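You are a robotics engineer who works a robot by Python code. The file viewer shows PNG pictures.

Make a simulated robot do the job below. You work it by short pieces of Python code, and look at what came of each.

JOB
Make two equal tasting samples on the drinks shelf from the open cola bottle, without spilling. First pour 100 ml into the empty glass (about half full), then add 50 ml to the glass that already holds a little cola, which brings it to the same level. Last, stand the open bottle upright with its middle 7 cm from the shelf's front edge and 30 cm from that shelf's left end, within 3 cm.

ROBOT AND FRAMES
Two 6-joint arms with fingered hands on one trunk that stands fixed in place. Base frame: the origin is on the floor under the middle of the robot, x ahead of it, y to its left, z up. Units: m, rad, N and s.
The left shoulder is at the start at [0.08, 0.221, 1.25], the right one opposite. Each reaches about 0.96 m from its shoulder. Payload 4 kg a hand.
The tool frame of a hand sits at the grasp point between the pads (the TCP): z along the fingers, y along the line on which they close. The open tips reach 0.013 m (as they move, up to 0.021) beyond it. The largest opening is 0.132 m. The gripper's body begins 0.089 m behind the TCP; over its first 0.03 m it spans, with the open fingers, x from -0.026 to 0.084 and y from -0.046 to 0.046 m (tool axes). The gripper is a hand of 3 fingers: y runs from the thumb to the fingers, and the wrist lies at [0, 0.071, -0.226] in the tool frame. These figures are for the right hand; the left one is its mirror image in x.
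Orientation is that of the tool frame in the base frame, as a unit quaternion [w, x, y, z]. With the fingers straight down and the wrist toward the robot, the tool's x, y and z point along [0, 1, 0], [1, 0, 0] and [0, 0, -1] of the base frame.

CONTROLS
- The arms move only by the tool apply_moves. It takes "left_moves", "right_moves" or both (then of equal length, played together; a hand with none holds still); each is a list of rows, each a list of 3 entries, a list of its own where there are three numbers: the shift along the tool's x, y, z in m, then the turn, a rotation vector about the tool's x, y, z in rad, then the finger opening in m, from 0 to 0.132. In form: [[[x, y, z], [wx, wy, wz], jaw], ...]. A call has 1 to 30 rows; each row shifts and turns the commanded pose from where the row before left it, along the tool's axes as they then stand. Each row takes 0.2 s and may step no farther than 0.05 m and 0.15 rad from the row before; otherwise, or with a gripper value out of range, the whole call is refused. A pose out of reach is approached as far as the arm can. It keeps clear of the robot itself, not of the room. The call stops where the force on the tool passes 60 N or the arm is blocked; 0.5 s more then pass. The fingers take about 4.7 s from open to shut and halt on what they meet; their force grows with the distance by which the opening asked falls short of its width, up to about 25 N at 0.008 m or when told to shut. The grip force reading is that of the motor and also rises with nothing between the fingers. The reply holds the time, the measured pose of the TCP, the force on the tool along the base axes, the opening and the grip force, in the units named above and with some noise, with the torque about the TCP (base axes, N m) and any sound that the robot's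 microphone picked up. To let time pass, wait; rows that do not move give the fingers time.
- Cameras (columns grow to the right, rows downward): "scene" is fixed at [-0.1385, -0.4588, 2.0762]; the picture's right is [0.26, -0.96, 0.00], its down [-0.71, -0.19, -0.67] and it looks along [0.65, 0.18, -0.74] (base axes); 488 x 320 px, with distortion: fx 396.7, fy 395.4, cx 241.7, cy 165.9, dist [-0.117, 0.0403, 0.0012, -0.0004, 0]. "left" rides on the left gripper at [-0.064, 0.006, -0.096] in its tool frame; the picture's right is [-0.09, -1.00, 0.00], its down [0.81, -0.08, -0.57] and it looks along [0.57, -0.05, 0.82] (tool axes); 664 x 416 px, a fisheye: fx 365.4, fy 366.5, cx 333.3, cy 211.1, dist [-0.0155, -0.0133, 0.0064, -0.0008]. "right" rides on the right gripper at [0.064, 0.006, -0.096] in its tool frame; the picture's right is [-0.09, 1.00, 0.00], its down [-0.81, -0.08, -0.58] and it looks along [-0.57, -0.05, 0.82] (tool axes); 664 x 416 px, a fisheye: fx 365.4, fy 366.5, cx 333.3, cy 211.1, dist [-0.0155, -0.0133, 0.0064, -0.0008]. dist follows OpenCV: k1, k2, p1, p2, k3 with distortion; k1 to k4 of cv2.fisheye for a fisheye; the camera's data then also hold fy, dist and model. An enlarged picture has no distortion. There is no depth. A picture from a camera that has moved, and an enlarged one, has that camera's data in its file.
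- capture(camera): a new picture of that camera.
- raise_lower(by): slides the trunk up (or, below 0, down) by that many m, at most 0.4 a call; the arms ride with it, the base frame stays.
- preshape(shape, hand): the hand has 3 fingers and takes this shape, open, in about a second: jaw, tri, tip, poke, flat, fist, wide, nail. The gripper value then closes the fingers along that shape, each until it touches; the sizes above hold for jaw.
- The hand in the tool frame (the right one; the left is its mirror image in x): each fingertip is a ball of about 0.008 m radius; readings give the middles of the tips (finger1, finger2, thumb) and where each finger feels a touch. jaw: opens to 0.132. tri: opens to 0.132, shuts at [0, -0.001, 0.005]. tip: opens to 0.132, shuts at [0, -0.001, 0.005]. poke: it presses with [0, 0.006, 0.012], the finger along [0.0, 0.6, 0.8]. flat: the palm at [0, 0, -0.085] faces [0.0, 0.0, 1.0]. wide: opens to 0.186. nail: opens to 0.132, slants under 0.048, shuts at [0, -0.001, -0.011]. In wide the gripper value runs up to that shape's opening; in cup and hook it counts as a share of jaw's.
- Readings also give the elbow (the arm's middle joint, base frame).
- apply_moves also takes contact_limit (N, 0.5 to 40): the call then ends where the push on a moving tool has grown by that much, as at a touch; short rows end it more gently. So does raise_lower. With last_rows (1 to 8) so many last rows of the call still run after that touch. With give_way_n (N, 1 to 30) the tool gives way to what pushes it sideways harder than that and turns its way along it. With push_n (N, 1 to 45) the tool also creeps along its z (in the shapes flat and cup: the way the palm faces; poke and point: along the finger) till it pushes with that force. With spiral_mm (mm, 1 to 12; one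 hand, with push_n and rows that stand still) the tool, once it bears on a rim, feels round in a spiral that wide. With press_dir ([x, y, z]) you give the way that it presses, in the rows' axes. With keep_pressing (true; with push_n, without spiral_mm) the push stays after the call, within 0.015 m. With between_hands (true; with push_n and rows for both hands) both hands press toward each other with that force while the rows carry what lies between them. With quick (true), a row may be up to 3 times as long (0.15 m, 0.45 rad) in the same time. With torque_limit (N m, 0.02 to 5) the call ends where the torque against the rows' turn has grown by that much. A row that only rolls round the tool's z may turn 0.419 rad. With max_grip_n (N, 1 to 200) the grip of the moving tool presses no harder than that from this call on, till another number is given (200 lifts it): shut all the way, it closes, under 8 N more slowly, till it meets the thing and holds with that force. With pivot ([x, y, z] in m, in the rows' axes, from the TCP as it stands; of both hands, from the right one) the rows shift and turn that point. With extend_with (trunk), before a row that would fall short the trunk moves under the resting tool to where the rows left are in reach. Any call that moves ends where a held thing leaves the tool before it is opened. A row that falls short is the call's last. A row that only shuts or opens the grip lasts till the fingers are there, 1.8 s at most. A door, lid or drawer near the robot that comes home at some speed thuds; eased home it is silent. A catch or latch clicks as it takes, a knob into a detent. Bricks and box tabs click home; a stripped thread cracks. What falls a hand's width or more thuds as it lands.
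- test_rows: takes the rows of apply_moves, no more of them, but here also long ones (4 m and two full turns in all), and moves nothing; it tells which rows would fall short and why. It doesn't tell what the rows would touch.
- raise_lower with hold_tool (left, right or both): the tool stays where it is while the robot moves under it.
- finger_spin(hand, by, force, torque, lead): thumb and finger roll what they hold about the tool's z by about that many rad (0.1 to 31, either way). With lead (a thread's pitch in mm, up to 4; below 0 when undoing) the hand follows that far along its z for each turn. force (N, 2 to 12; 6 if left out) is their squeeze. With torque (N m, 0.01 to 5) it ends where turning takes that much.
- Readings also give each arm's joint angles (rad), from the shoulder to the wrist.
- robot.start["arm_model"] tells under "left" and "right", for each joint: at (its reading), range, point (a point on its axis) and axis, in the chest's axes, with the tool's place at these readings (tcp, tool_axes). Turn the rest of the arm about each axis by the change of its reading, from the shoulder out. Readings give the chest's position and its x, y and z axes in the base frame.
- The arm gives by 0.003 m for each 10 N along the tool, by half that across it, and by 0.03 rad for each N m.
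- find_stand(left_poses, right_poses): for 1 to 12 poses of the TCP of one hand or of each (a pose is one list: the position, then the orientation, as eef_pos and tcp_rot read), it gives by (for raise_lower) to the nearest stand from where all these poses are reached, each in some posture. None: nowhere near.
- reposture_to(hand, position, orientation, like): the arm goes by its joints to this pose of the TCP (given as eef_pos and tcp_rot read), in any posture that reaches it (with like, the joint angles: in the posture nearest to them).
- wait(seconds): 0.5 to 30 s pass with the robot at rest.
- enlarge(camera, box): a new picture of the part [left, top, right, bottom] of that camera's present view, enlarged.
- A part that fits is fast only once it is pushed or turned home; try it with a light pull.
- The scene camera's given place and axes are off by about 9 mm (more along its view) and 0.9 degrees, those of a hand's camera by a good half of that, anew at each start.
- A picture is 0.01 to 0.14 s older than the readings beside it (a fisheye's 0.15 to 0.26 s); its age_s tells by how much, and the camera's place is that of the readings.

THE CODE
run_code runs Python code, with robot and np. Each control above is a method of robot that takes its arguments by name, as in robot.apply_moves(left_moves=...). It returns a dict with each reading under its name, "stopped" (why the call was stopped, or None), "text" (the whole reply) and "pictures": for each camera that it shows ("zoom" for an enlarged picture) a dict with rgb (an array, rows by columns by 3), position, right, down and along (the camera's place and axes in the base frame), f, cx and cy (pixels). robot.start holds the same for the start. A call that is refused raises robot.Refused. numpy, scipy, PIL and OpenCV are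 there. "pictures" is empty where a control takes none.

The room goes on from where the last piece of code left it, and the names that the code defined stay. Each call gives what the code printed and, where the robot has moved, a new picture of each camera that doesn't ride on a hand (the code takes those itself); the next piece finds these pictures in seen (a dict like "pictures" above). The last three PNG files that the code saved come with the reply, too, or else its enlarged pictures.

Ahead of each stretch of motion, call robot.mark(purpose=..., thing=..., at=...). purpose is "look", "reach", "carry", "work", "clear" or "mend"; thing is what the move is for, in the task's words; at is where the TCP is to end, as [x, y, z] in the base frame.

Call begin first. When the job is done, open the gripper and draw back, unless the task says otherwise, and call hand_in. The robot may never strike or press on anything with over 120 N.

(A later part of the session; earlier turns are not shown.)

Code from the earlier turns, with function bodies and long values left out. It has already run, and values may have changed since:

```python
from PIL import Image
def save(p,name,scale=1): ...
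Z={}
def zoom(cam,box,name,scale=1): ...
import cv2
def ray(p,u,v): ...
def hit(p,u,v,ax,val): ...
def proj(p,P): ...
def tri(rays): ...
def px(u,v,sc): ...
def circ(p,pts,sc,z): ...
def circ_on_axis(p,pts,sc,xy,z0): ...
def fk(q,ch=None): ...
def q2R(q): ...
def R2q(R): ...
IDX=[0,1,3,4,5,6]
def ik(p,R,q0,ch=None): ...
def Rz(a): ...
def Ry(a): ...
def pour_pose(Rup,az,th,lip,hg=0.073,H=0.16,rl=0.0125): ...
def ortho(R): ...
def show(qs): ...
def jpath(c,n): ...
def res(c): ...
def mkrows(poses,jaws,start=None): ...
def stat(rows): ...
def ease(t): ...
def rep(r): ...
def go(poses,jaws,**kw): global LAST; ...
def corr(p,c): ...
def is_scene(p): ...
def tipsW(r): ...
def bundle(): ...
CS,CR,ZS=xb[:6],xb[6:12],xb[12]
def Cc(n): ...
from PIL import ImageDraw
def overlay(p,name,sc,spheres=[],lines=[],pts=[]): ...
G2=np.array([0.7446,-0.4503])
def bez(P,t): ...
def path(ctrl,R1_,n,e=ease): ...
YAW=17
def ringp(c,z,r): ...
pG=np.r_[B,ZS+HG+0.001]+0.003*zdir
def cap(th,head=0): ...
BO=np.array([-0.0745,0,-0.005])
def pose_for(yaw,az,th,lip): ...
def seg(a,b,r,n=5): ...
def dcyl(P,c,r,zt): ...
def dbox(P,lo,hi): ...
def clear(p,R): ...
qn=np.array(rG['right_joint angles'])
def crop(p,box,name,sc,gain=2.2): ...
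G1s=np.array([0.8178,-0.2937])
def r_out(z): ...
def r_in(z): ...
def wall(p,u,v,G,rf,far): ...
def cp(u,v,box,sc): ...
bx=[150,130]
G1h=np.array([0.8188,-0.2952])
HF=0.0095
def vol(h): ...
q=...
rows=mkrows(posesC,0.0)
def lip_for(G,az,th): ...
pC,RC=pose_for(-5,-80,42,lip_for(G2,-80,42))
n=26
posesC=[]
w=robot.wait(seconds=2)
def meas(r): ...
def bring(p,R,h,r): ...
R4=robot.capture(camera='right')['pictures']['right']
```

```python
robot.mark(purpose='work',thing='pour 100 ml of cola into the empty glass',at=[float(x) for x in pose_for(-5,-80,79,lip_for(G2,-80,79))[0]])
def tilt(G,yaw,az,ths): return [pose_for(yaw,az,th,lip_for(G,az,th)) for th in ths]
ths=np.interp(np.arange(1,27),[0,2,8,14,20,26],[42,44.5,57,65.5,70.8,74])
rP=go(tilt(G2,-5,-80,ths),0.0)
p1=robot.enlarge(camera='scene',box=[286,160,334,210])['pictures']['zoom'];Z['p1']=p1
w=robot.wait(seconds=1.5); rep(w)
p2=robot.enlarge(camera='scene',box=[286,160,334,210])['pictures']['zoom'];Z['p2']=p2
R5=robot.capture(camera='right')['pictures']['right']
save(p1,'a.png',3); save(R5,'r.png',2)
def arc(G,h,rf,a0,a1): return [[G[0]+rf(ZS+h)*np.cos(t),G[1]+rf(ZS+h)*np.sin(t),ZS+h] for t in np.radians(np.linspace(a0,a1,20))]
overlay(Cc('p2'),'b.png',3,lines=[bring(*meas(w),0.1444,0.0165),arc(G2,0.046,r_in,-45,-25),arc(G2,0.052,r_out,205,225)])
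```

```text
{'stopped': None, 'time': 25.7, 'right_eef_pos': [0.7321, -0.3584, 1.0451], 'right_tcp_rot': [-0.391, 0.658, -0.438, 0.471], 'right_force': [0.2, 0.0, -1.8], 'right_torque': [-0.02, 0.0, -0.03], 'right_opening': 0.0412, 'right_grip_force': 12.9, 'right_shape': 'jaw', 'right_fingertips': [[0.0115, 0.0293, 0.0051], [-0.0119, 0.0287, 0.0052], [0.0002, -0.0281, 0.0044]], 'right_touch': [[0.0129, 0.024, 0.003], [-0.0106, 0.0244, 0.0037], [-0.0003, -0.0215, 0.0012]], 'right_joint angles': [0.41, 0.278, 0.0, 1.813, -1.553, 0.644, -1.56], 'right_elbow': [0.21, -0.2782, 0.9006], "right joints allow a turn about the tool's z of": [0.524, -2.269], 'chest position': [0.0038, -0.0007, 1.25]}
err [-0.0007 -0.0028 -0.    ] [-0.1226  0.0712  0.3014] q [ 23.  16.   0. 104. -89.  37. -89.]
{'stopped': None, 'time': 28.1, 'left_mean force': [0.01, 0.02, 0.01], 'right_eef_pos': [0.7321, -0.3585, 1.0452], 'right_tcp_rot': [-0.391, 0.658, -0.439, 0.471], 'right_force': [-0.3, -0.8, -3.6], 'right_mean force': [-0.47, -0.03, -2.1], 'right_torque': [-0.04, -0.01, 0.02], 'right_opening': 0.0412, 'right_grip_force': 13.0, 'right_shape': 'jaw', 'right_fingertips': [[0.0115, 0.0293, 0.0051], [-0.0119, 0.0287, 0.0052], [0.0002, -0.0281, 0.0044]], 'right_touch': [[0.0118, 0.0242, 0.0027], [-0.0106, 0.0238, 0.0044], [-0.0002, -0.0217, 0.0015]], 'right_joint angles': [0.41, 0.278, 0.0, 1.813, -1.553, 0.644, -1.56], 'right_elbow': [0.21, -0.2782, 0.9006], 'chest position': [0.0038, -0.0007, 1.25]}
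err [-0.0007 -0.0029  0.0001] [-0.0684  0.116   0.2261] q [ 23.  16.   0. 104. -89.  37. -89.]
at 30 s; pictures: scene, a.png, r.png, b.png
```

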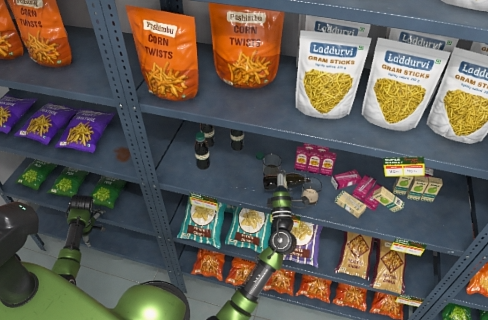

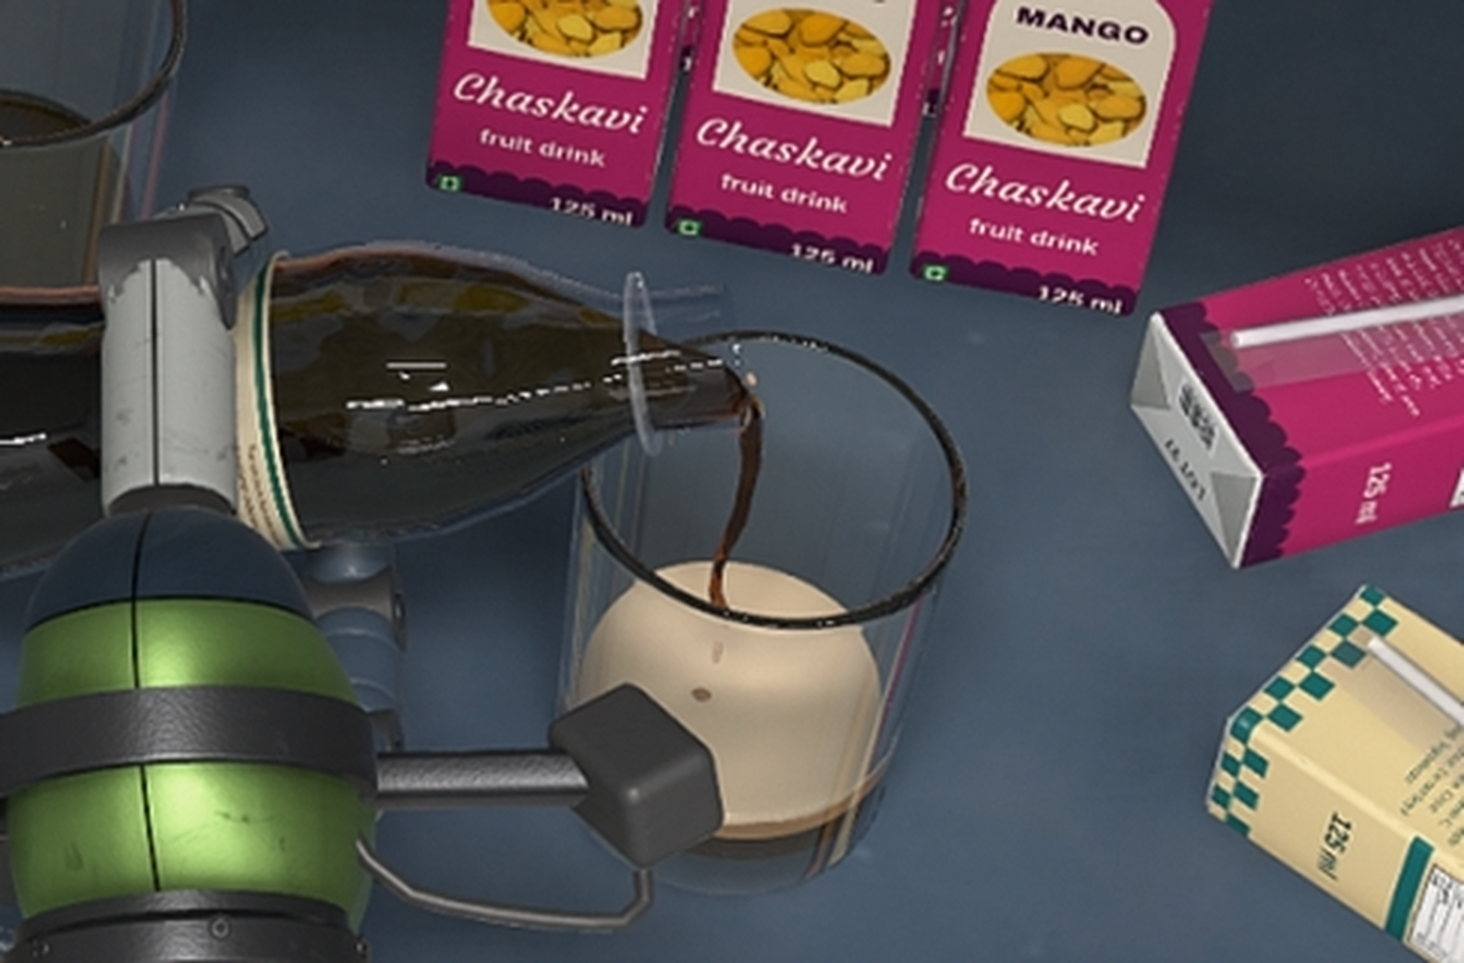

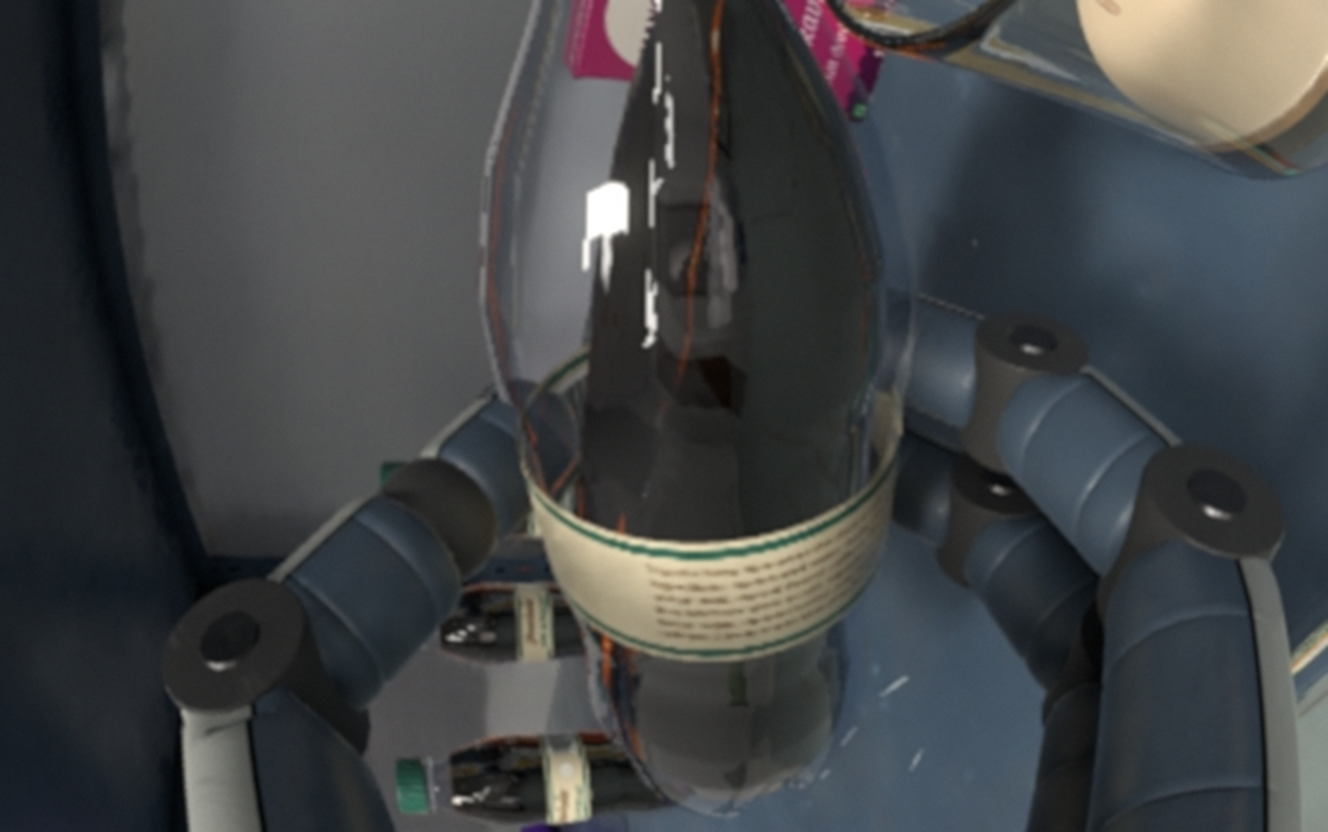

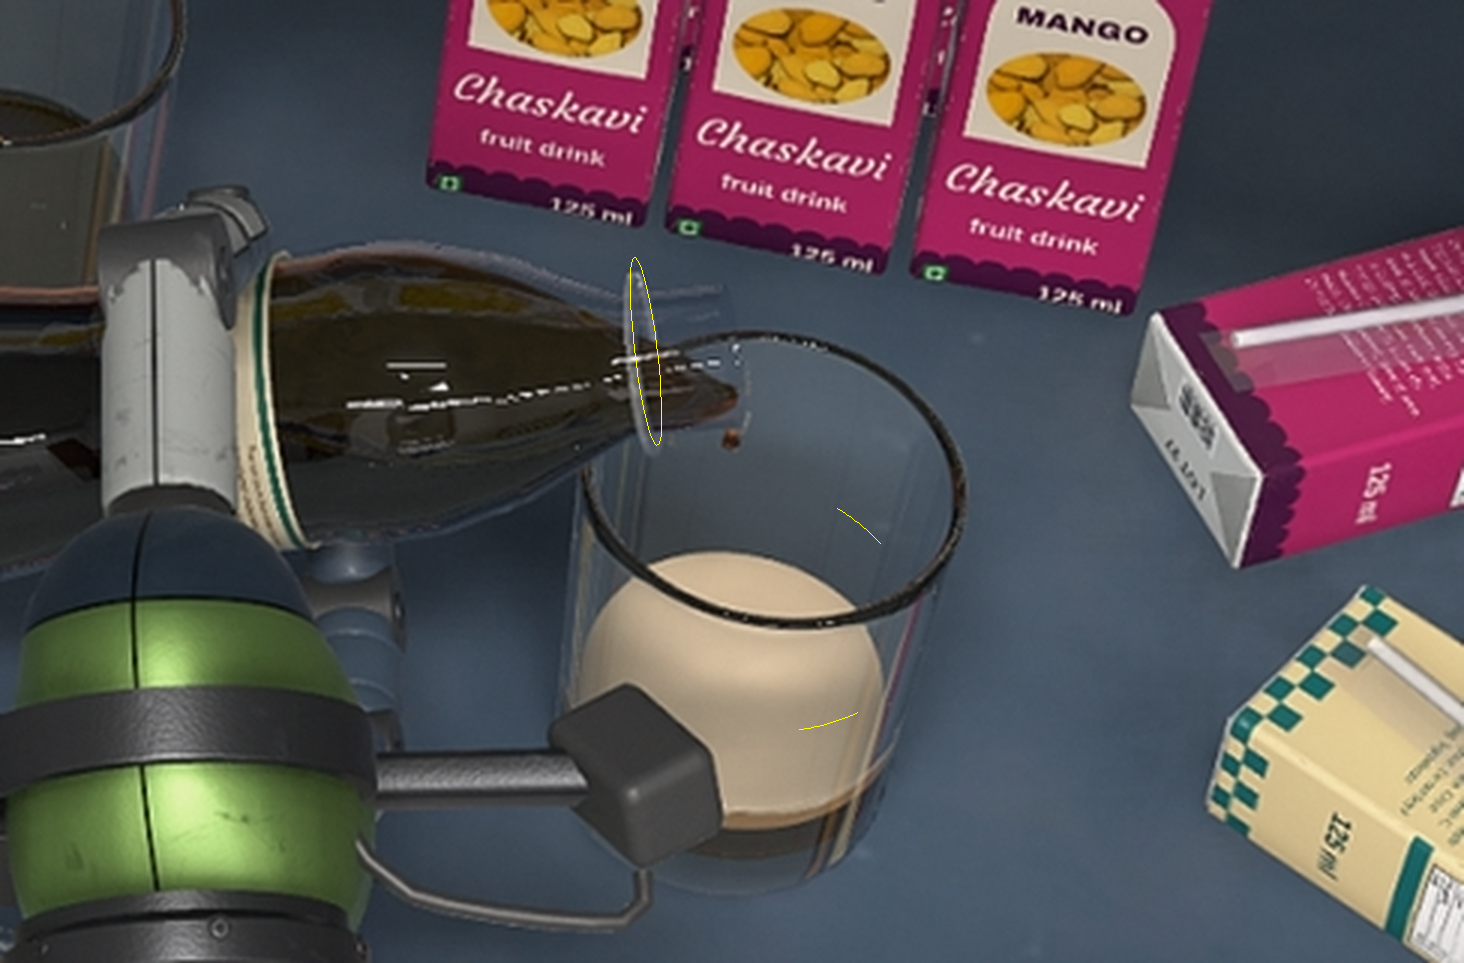

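```python
def unwrap(p,G,a0,a1,rf,h0=0.0,h1=0.07):
    hs=np.arange(h0,h1,0.0002);an=np.radians(np.linspace(a0,a1,60))
    P=np.array([[G[0]+rf(ZS+h)*np.cos(t),G[1]+rf(ZS+h)*np.sin(t),ZS+h] for h in hs for t in an]);uv=proj(p,P).reshape(len(hs),len(an),2).astype(np.float32)
    return hs,cv2.remap(np.asarray(p['rgb']).astype(np.float32),uv[...,0],uv[...,1],cv2.INTER_CUBIC)
def scale_img(items,name):
    ims=[]
    for p,G,a0,a1,rf in items:
        hs,U=unwrap(p,G,a0,a1,rf); a=(255*np.clip(U[::-1]/200,0,1)**0.8).astype(np.uint8); im=Image.fromarray(a).resize((240,len(hs)*3),Image.BICUBIC); d=ImageDraw.Draw(im)
        for mm in range(0,70):
            y=(len(hs)-1-mm*5)*3+1; d.line([0,y,14 if mm%5==0 else 6,y],fill=(255,255,0))
            if mm%5==0: d.text((16,y-5),str(mm),fill=(255,255,0))
        ims.append(np.array(im))
    Image.fromarray(np.hstack(ims)).save(name)
Z['p3']=robot.enlarge(camera='scene',box=[292,170,334,210])['pictures']['zoom']
save(Z['p3'],'a.png',3)
scale_img([(Cc('zg1'),G1s,170,230,r_out),(Cc('zg2'),G2,170,230,r_out),(Cc('p2'),G2,170,230,r_out),(Cc('p3'),G2,170,230,r_out),(Cc('zg1'),G1s,30,-30,r_in),(Cc('p3'),G2,30,-30,r_in)],'b.png')
```

```text
at 34 s; pictures: a.png, b.png
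```

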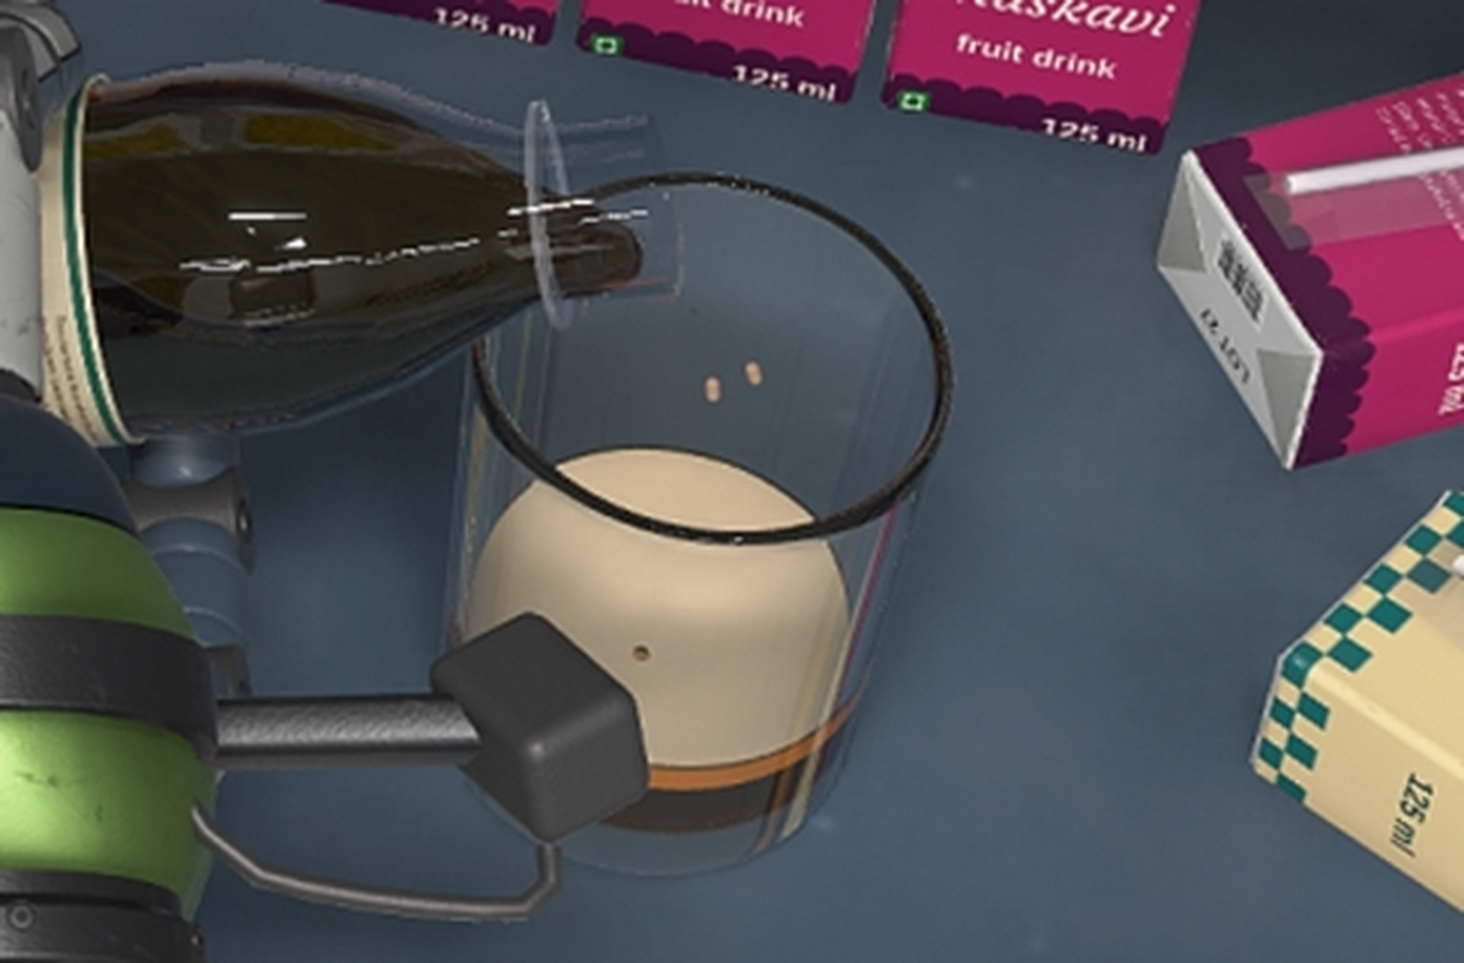

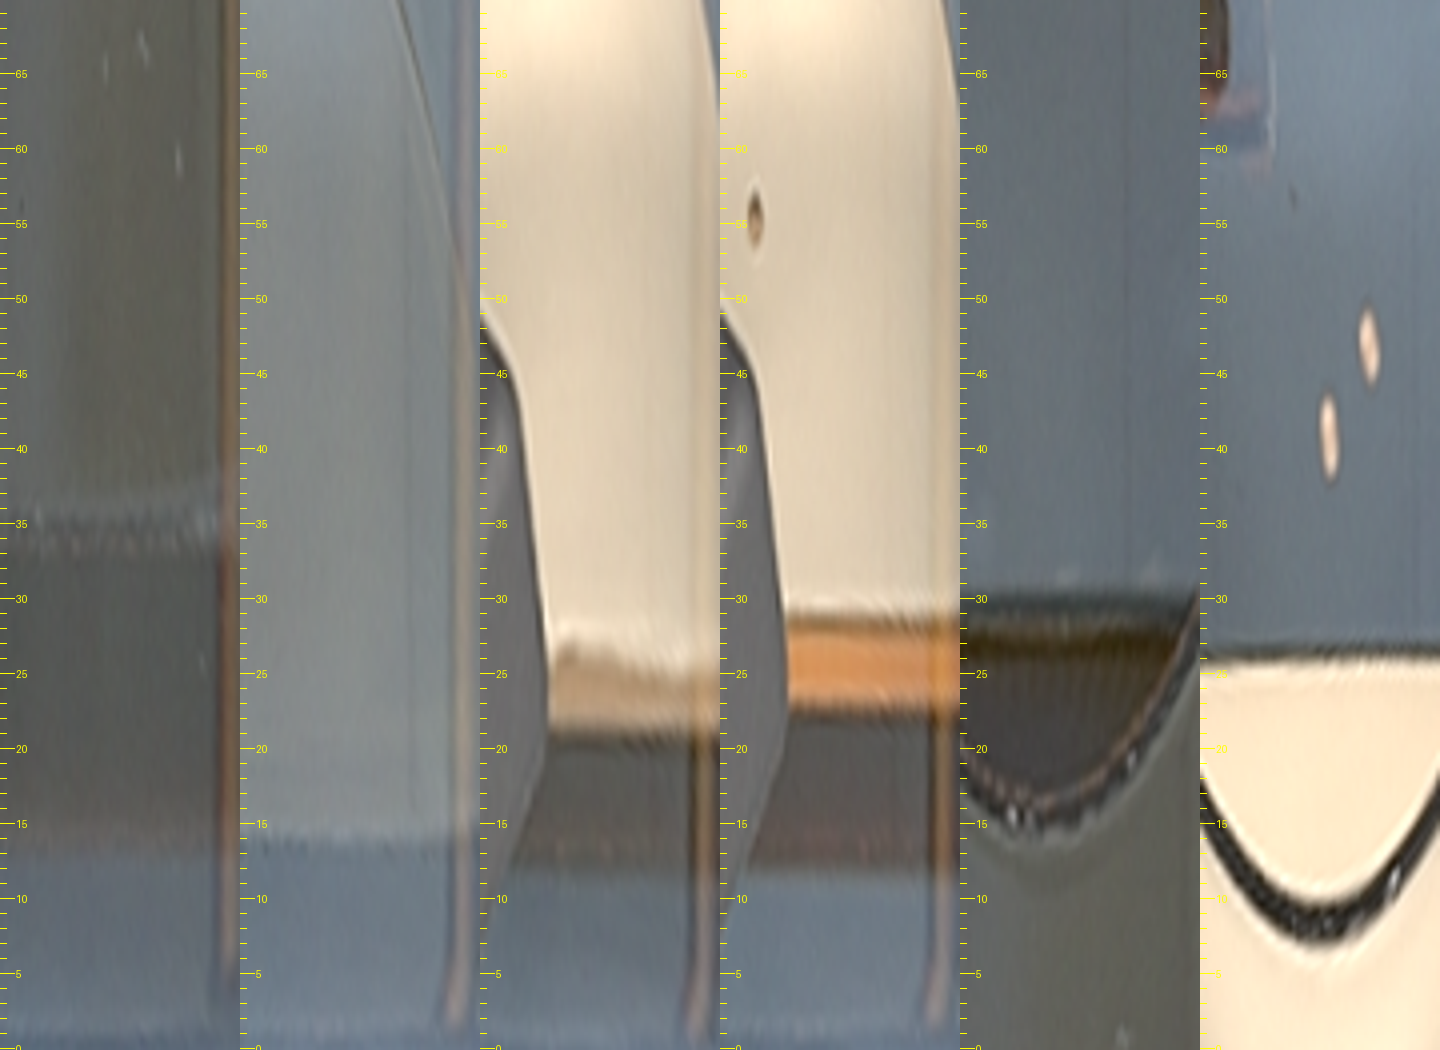

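```python
def look(name,box=[292,170,334,210]):
    Z[name]=robot.enlarge(camera='scene',box=box)['pictures']['zoom']; return Cc(name)
w=robot.wait(seconds=6); print(w['time'],w['right_mean force'],w['left_mean force']); look('p4')
w=robot.wait(seconds=6); print(w['time'],w['right_mean force'],w['left_mean force']); look('p5')
save(Z['p5'],'a.png',3)
scale_img([(Cc(n),G2,170,230,r_out) for n in('p3','p4','p5')]+[(Cc(n),G2,30,-30,r_in) for n in('p3','p4','p5')],'b.png')
```

```text
39.7 [-0.08, 0.06, -2.35] [0.0, 0.07, -0.05]
45.7 [0.08, -0.16, -2.32] [-0.08, -0.04, 0.0]
at 46 s; pictures: scene, a.png, b.png
```

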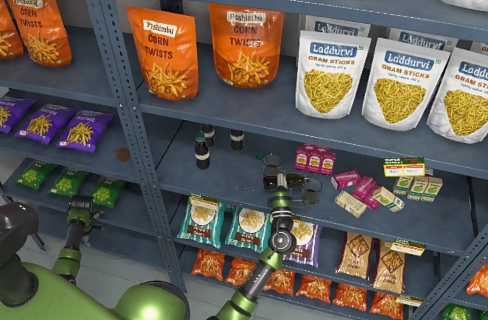

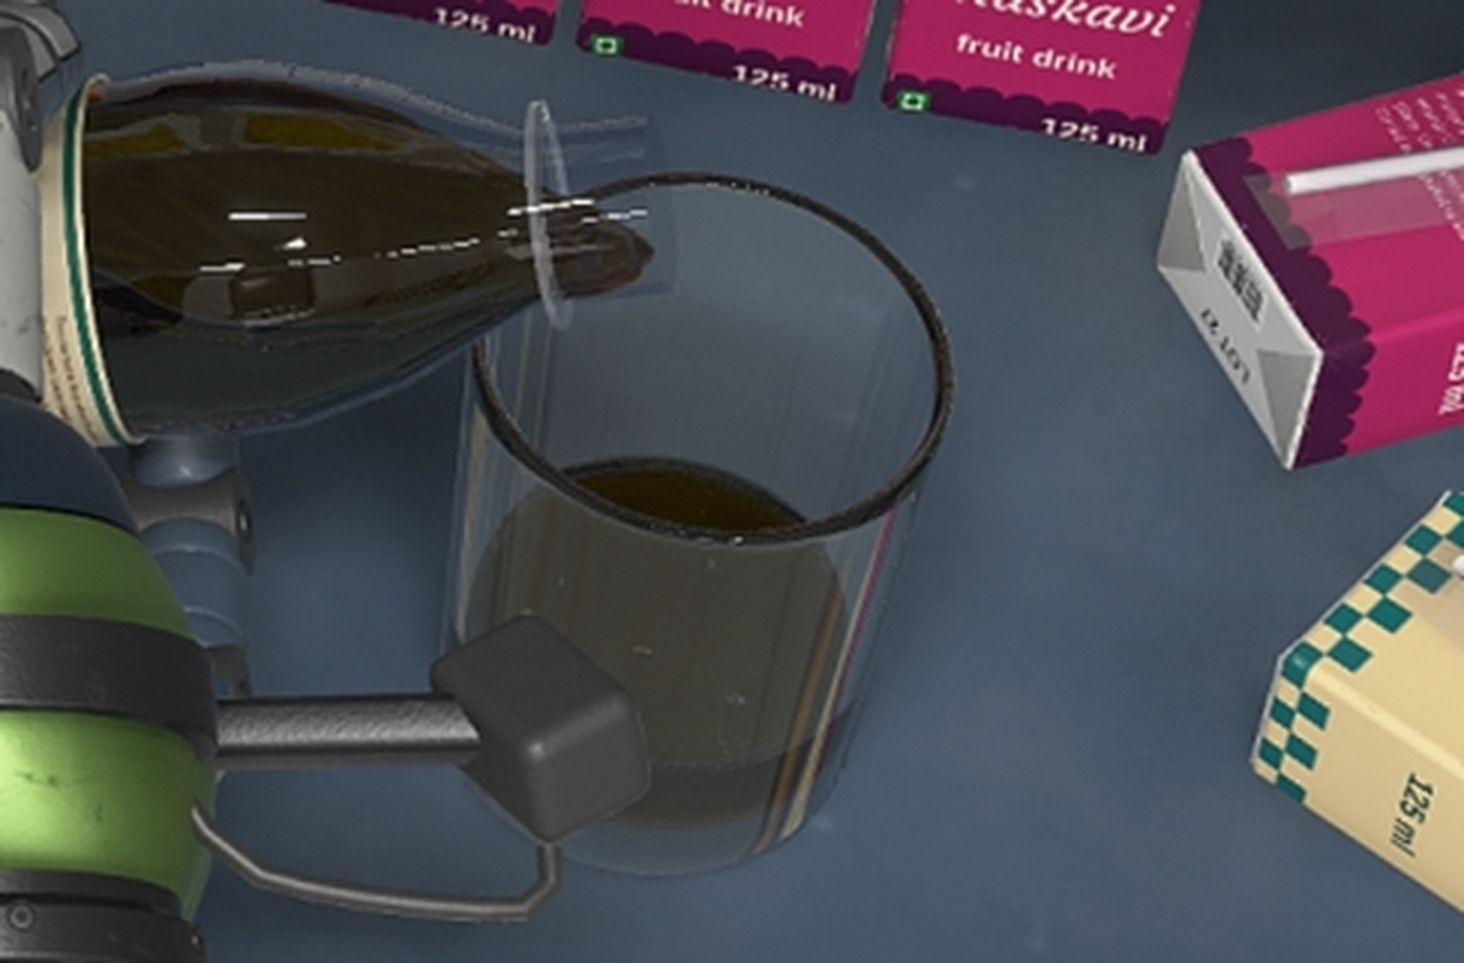

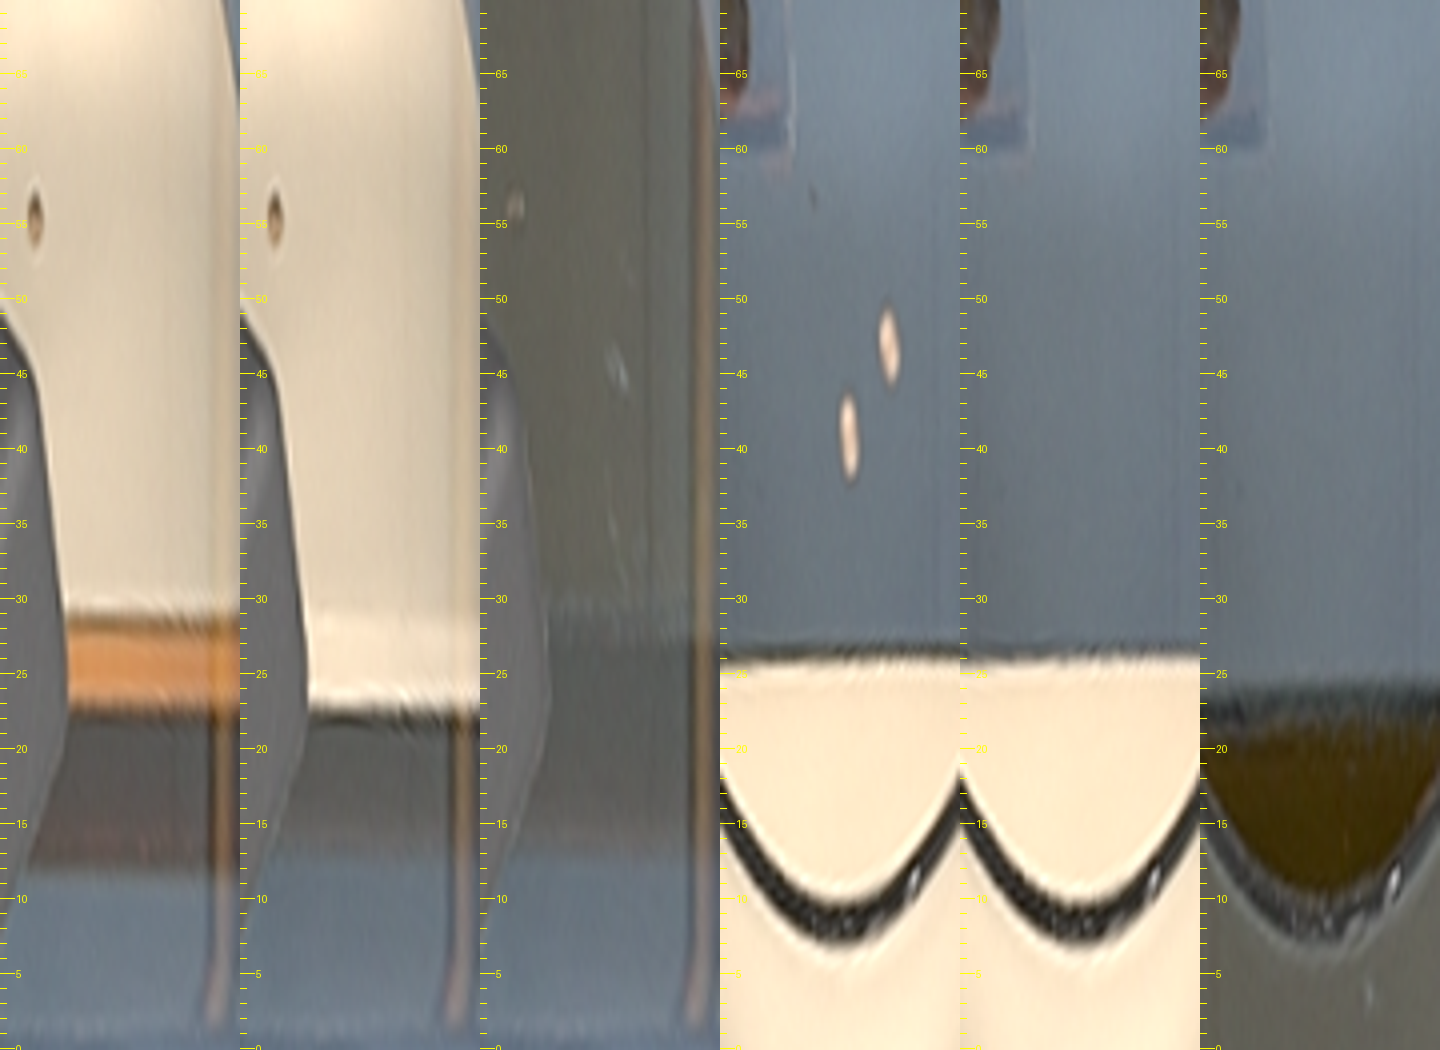

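```python
ths=74+(80.2-74)*ease(np.arange(1,15)/14)
rP=go(tilt(G2,-5,-80,ths),0.0)
look('p6')
w=robot.wait(seconds=4); print(w['time'],w['right_mean force']); look('p7')
w=robot.wait(seconds=12); print(w['time'],w['right_mean force']); look('p8')
save(Z['p6'],'a.png',2);save(Z['p8'],'c.png',2)
scale_img([(Cc(n),G2,170,240,r_out) for n in('p6','p7','p8')]+[(Cc(n),G2,10,-50,r_in) for n in('p6','p7','p8')],'b.png')
```

```text
{'stopped': None, 'time': 48.7, 'right_eef_pos': [0.7332, -0.3548, 1.0506], 'right_tcp_rot': [-0.42, 0.64, -0.467, 0.442], 'right_force': [0.1, 0.7, -2.8], 'right_torque': [-0.01, -0.05, -0.05], 'right_opening': 0.0412, 'right_grip_force': 13.3, 'right_shape': 'jaw', 'right_fingertips': [[0.0115, 0.0293, 0.0051], [-0.0119, 0.0287, 0.0052], [0.0002, -0.0281, 0.0044]], 'right_touch': [[0.0118, 0.0241, 0.003], [-0.0111, 0.0238, 0.0036], [-0.0001, -0.0217, 0.0016]], 'right_joint angles': [0.403, 0.281, 0.0, 1.827, -1.587, 0.592, -1.431], 'right_elbow': [0.2086, -0.2773, 0.8995], "right joints allow a turn about the tool's z of": [0.349, -2.269], 'chest position': [0.0039, -0.0006, 1.25]}
err [ 0.0005 -0.      0.0001] [-0.2049  0.0345  0.0841] q [ 23.  16.   0. 105. -91.  34. -82.]
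53.5 [0.05, 0.12, -2.06]
66.2 [0.09, -0.01, -1.88]
at 66 s; pictures: scene, a.png, c.png, b.png
```

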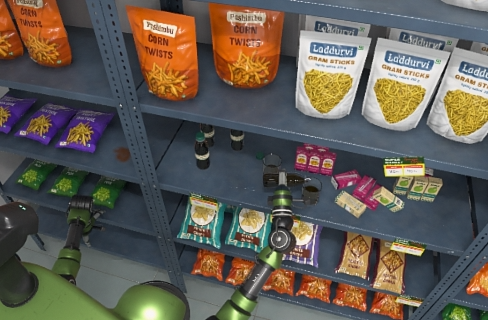

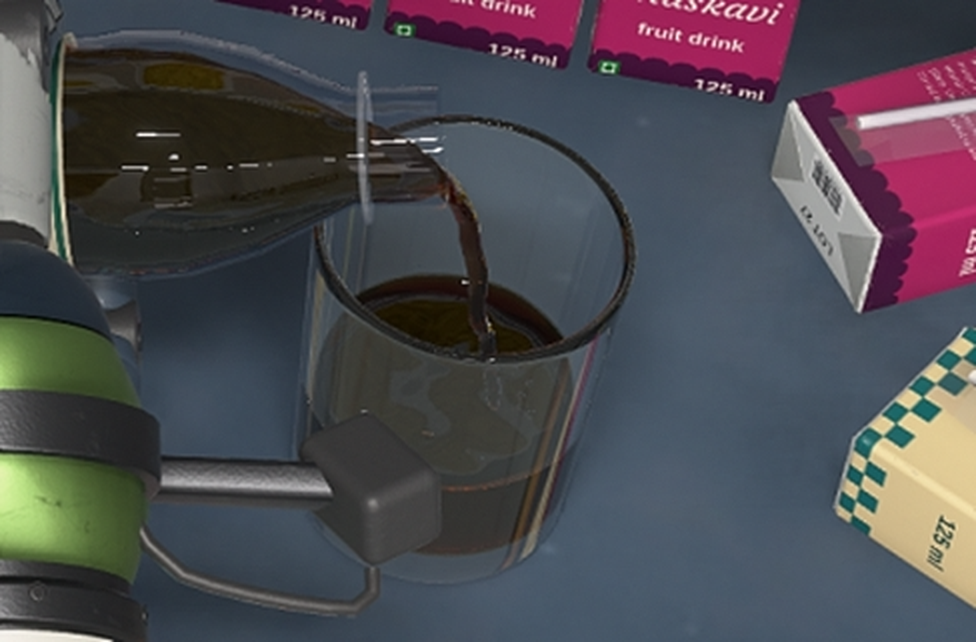

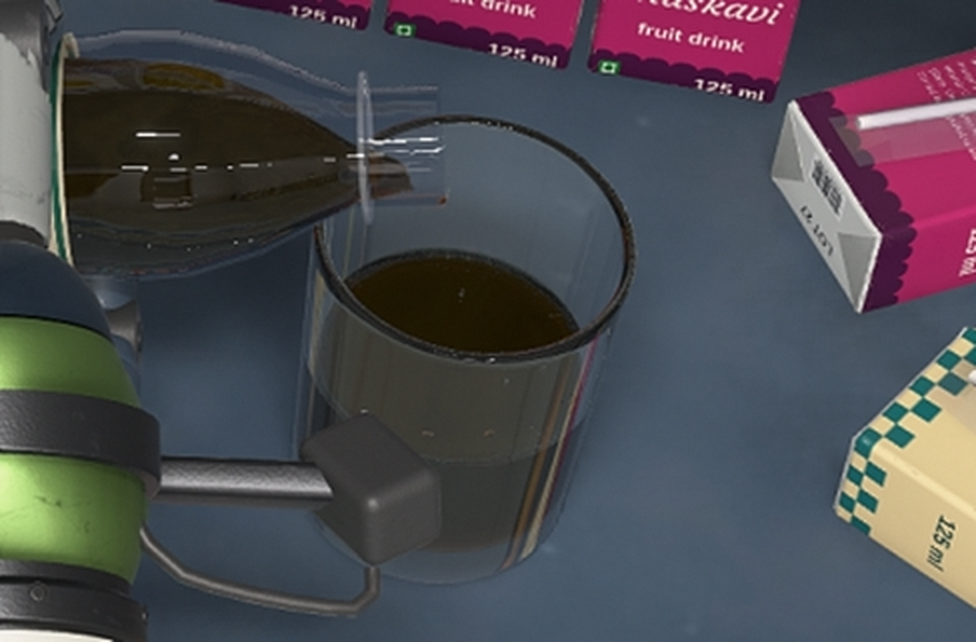

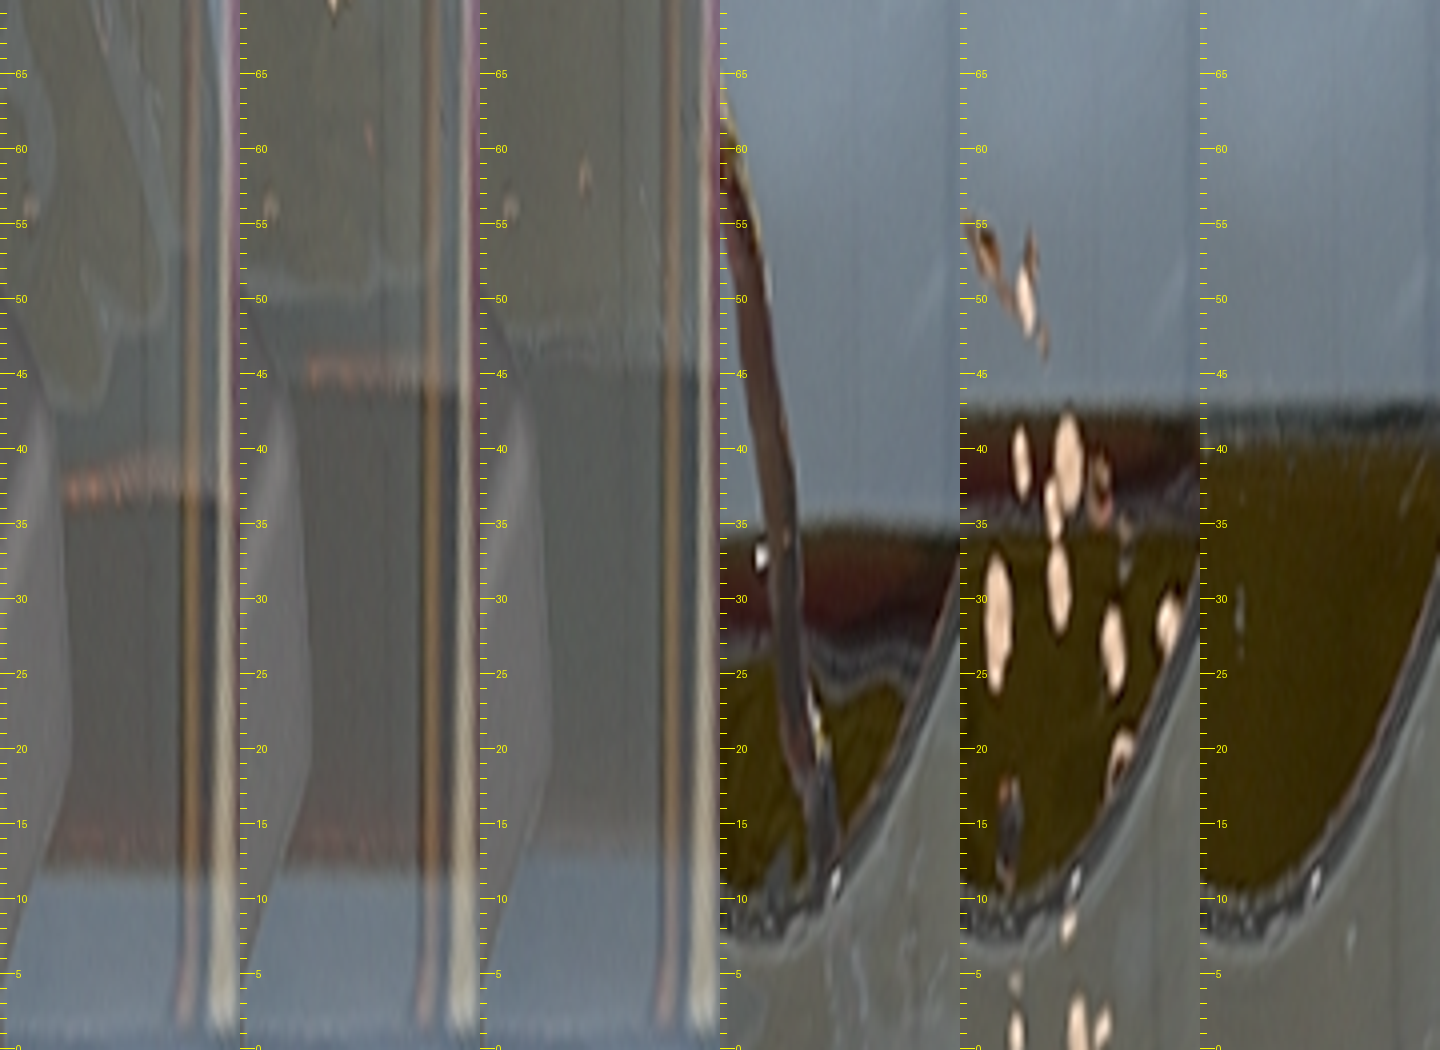

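```python
def tilt_of(r): return np.degrees(np.arccos(fk(np.array(r['right_joint angles']))[1][2,0])),np.degrees(np.arccos(q2R(r['right_tcp_rot'])[2,0]))
print(tilt_of(w))
ths=80.2+(81.65-80.2)*ease(np.arange(1,6)/5)
rP=go(tilt(G2,-5,-80,ths),0.0)
w=robot.wait(seconds=4); print(w['time'],w['right_mean force'],tilt_of(w)); look('p9')
w=robot.wait(seconds=8); print(w['time'],w['right_mean force']); look('p10')
save(Z['p9'],'a.png',2);save(Z['p10'],'c.png',2)
scale_img([(Cc(n),G2,170,240,r_out) for n in('p8','p9','p10')]+[(Cc(n),G2,10,-50,r_in) for n in('p8','p9','p10')],'b.png')
```

```text
(np.float64(80.02004128896897), np.float64(80.12534976330198))
{'stopped': None, 'time': 67.6, 'right_eef_pos': [0.7324, -0.3563, 1.0516], 'right_tcp_rot': [-0.426, 0.637, -0.475, 0.433], 'right_force': [0.0, 0.0, -1.9], 'right_torque': [0.0, 0.01, 0.01], 'right_opening': 0.0412, 'right_grip_force': 12.9, 'right_shape': 'jaw', 'right_fingertips': [[0.0115, 0.0293, 0.0051], [-0.0119, 0.0287, 0.0052], [0.0002, -0.0281, 0.0044]], 'right_touch': [[0.0115, 0.0235, 0.003], [-0.011, 0.0239, 0.0038], [-0.0002, -0.0221, 0.0005]], 'right_joint angles': [0.401, 0.283, 0.0, 1.831, -1.604, 0.579, -1.389], 'right_elbow': [0.2094, -0.2771, 0.9024], "right joints allow a turn about the tool's z of": [0.349, -2.443], 'chest position': [0.0037, -0.0006, 1.2501]}
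err [-0.0002 -0.0016 -0.0003] [-0.1608  0.3528  0.0801] q [ 23.  16.   0. 105. -92.  33. -80.]
71.9 [-0.09, 0.01, -1.83] (np.float64(81.62423750674647), np.float64(81.55330221096918))
79.9 [-0.01, 0.13, -1.78]
at 80 s; pictures: scene, a.png, c.png, b.png
```

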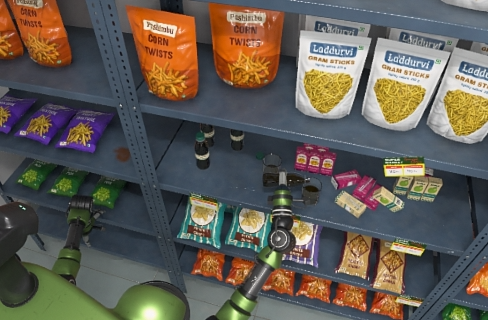

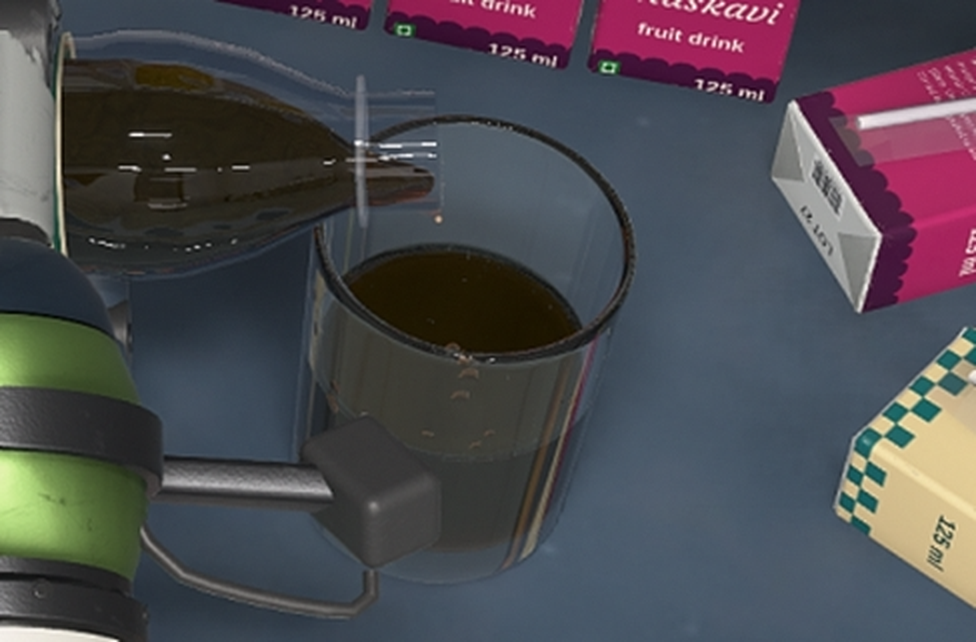

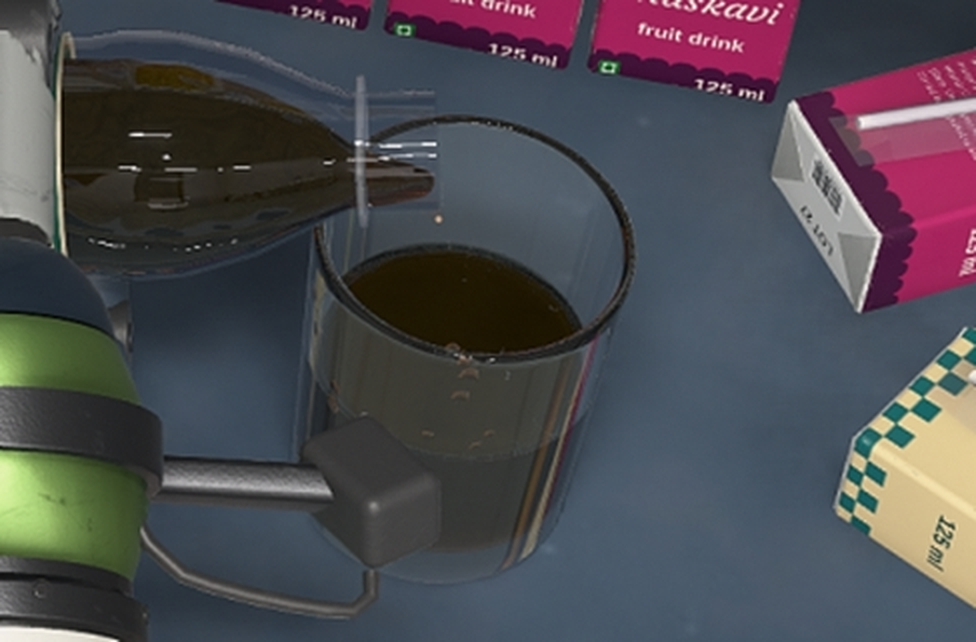

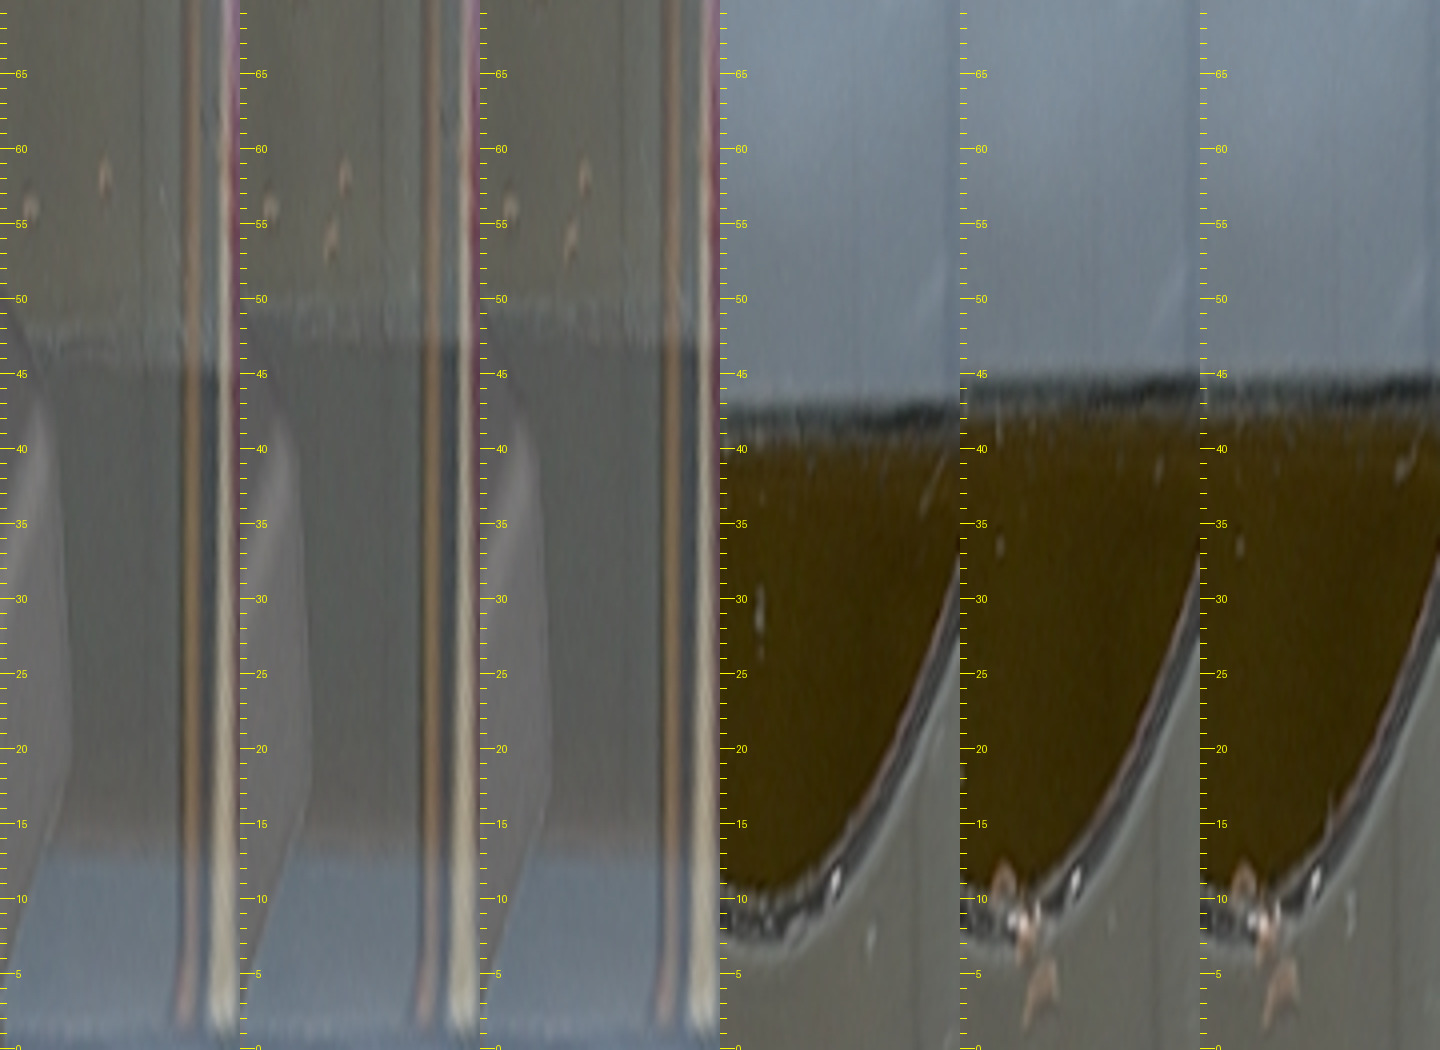

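```python
ths=81.65+(82.65-81.65)*ease(np.arange(1,5)/4)
rP=go(tilt(G2,-5,-80,ths),0.0)
w=robot.wait(seconds=1); look('p11')
w=robot.wait(seconds=5); print(w['time'],w['right_mean force'],tilt_of(w)); look('p12')
save(Z['p11'],'a.png',2);save(Z['p12'],'c.png',3)
scale_img([(Cc(n),G2,170,240,r_out) for n in('p10','p11','p12')]+[(Cc(n),G2,10,-50,r_in) for n in('p10','p11','p12')],'b.png')
```

```text
{'stopped': None, 'time': 80.9, 'right_eef_pos': [0.7325, -0.3558, 1.0525], 'right_tcp_rot': [-0.433, 0.633, -0.477, 0.429], 'right_force': [-0.1, 0.2, -0.9], 'right_torque': [-0.02, -0.03, 0.01], 'right_opening': 0.0412, 'right_grip_force': 12.6, 'right_shape': 'jaw', 'right_fingertips': [[0.0115, 0.0293, 0.0051], [-0.0119, 0.0287, 0.0052], [0.0002, -0.0281, 0.0044]], 'right_touch': [[0.0125, 0.0241, 0.0029], [-0.0103, 0.0245, 0.0035], [0.0003, -0.0218, 0.001]], 'right_joint angles': [0.401, 0.281, 0.0, 1.833, -1.6, 0.572, -1.379], 'right_elbow': [0.2111, -0.2758, 0.9004], "right joints allow a turn about the tool's z of": [0.349, -2.443], 'chest position': [0.0038, -0.0006, 1.2501]}
err [-0.0001 -0.0011 -0.0004] [-0.1228 -0.014   0.2619] q [ 23.  16.   0. 105. -92.  33. -79.]
88.1 [0.04, 0.01, -1.78] (np.float64(82.41183651796509), np.float64(82.45999820726622))
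at 88 s; pictures: scene, a.png, c.png, b.png
```

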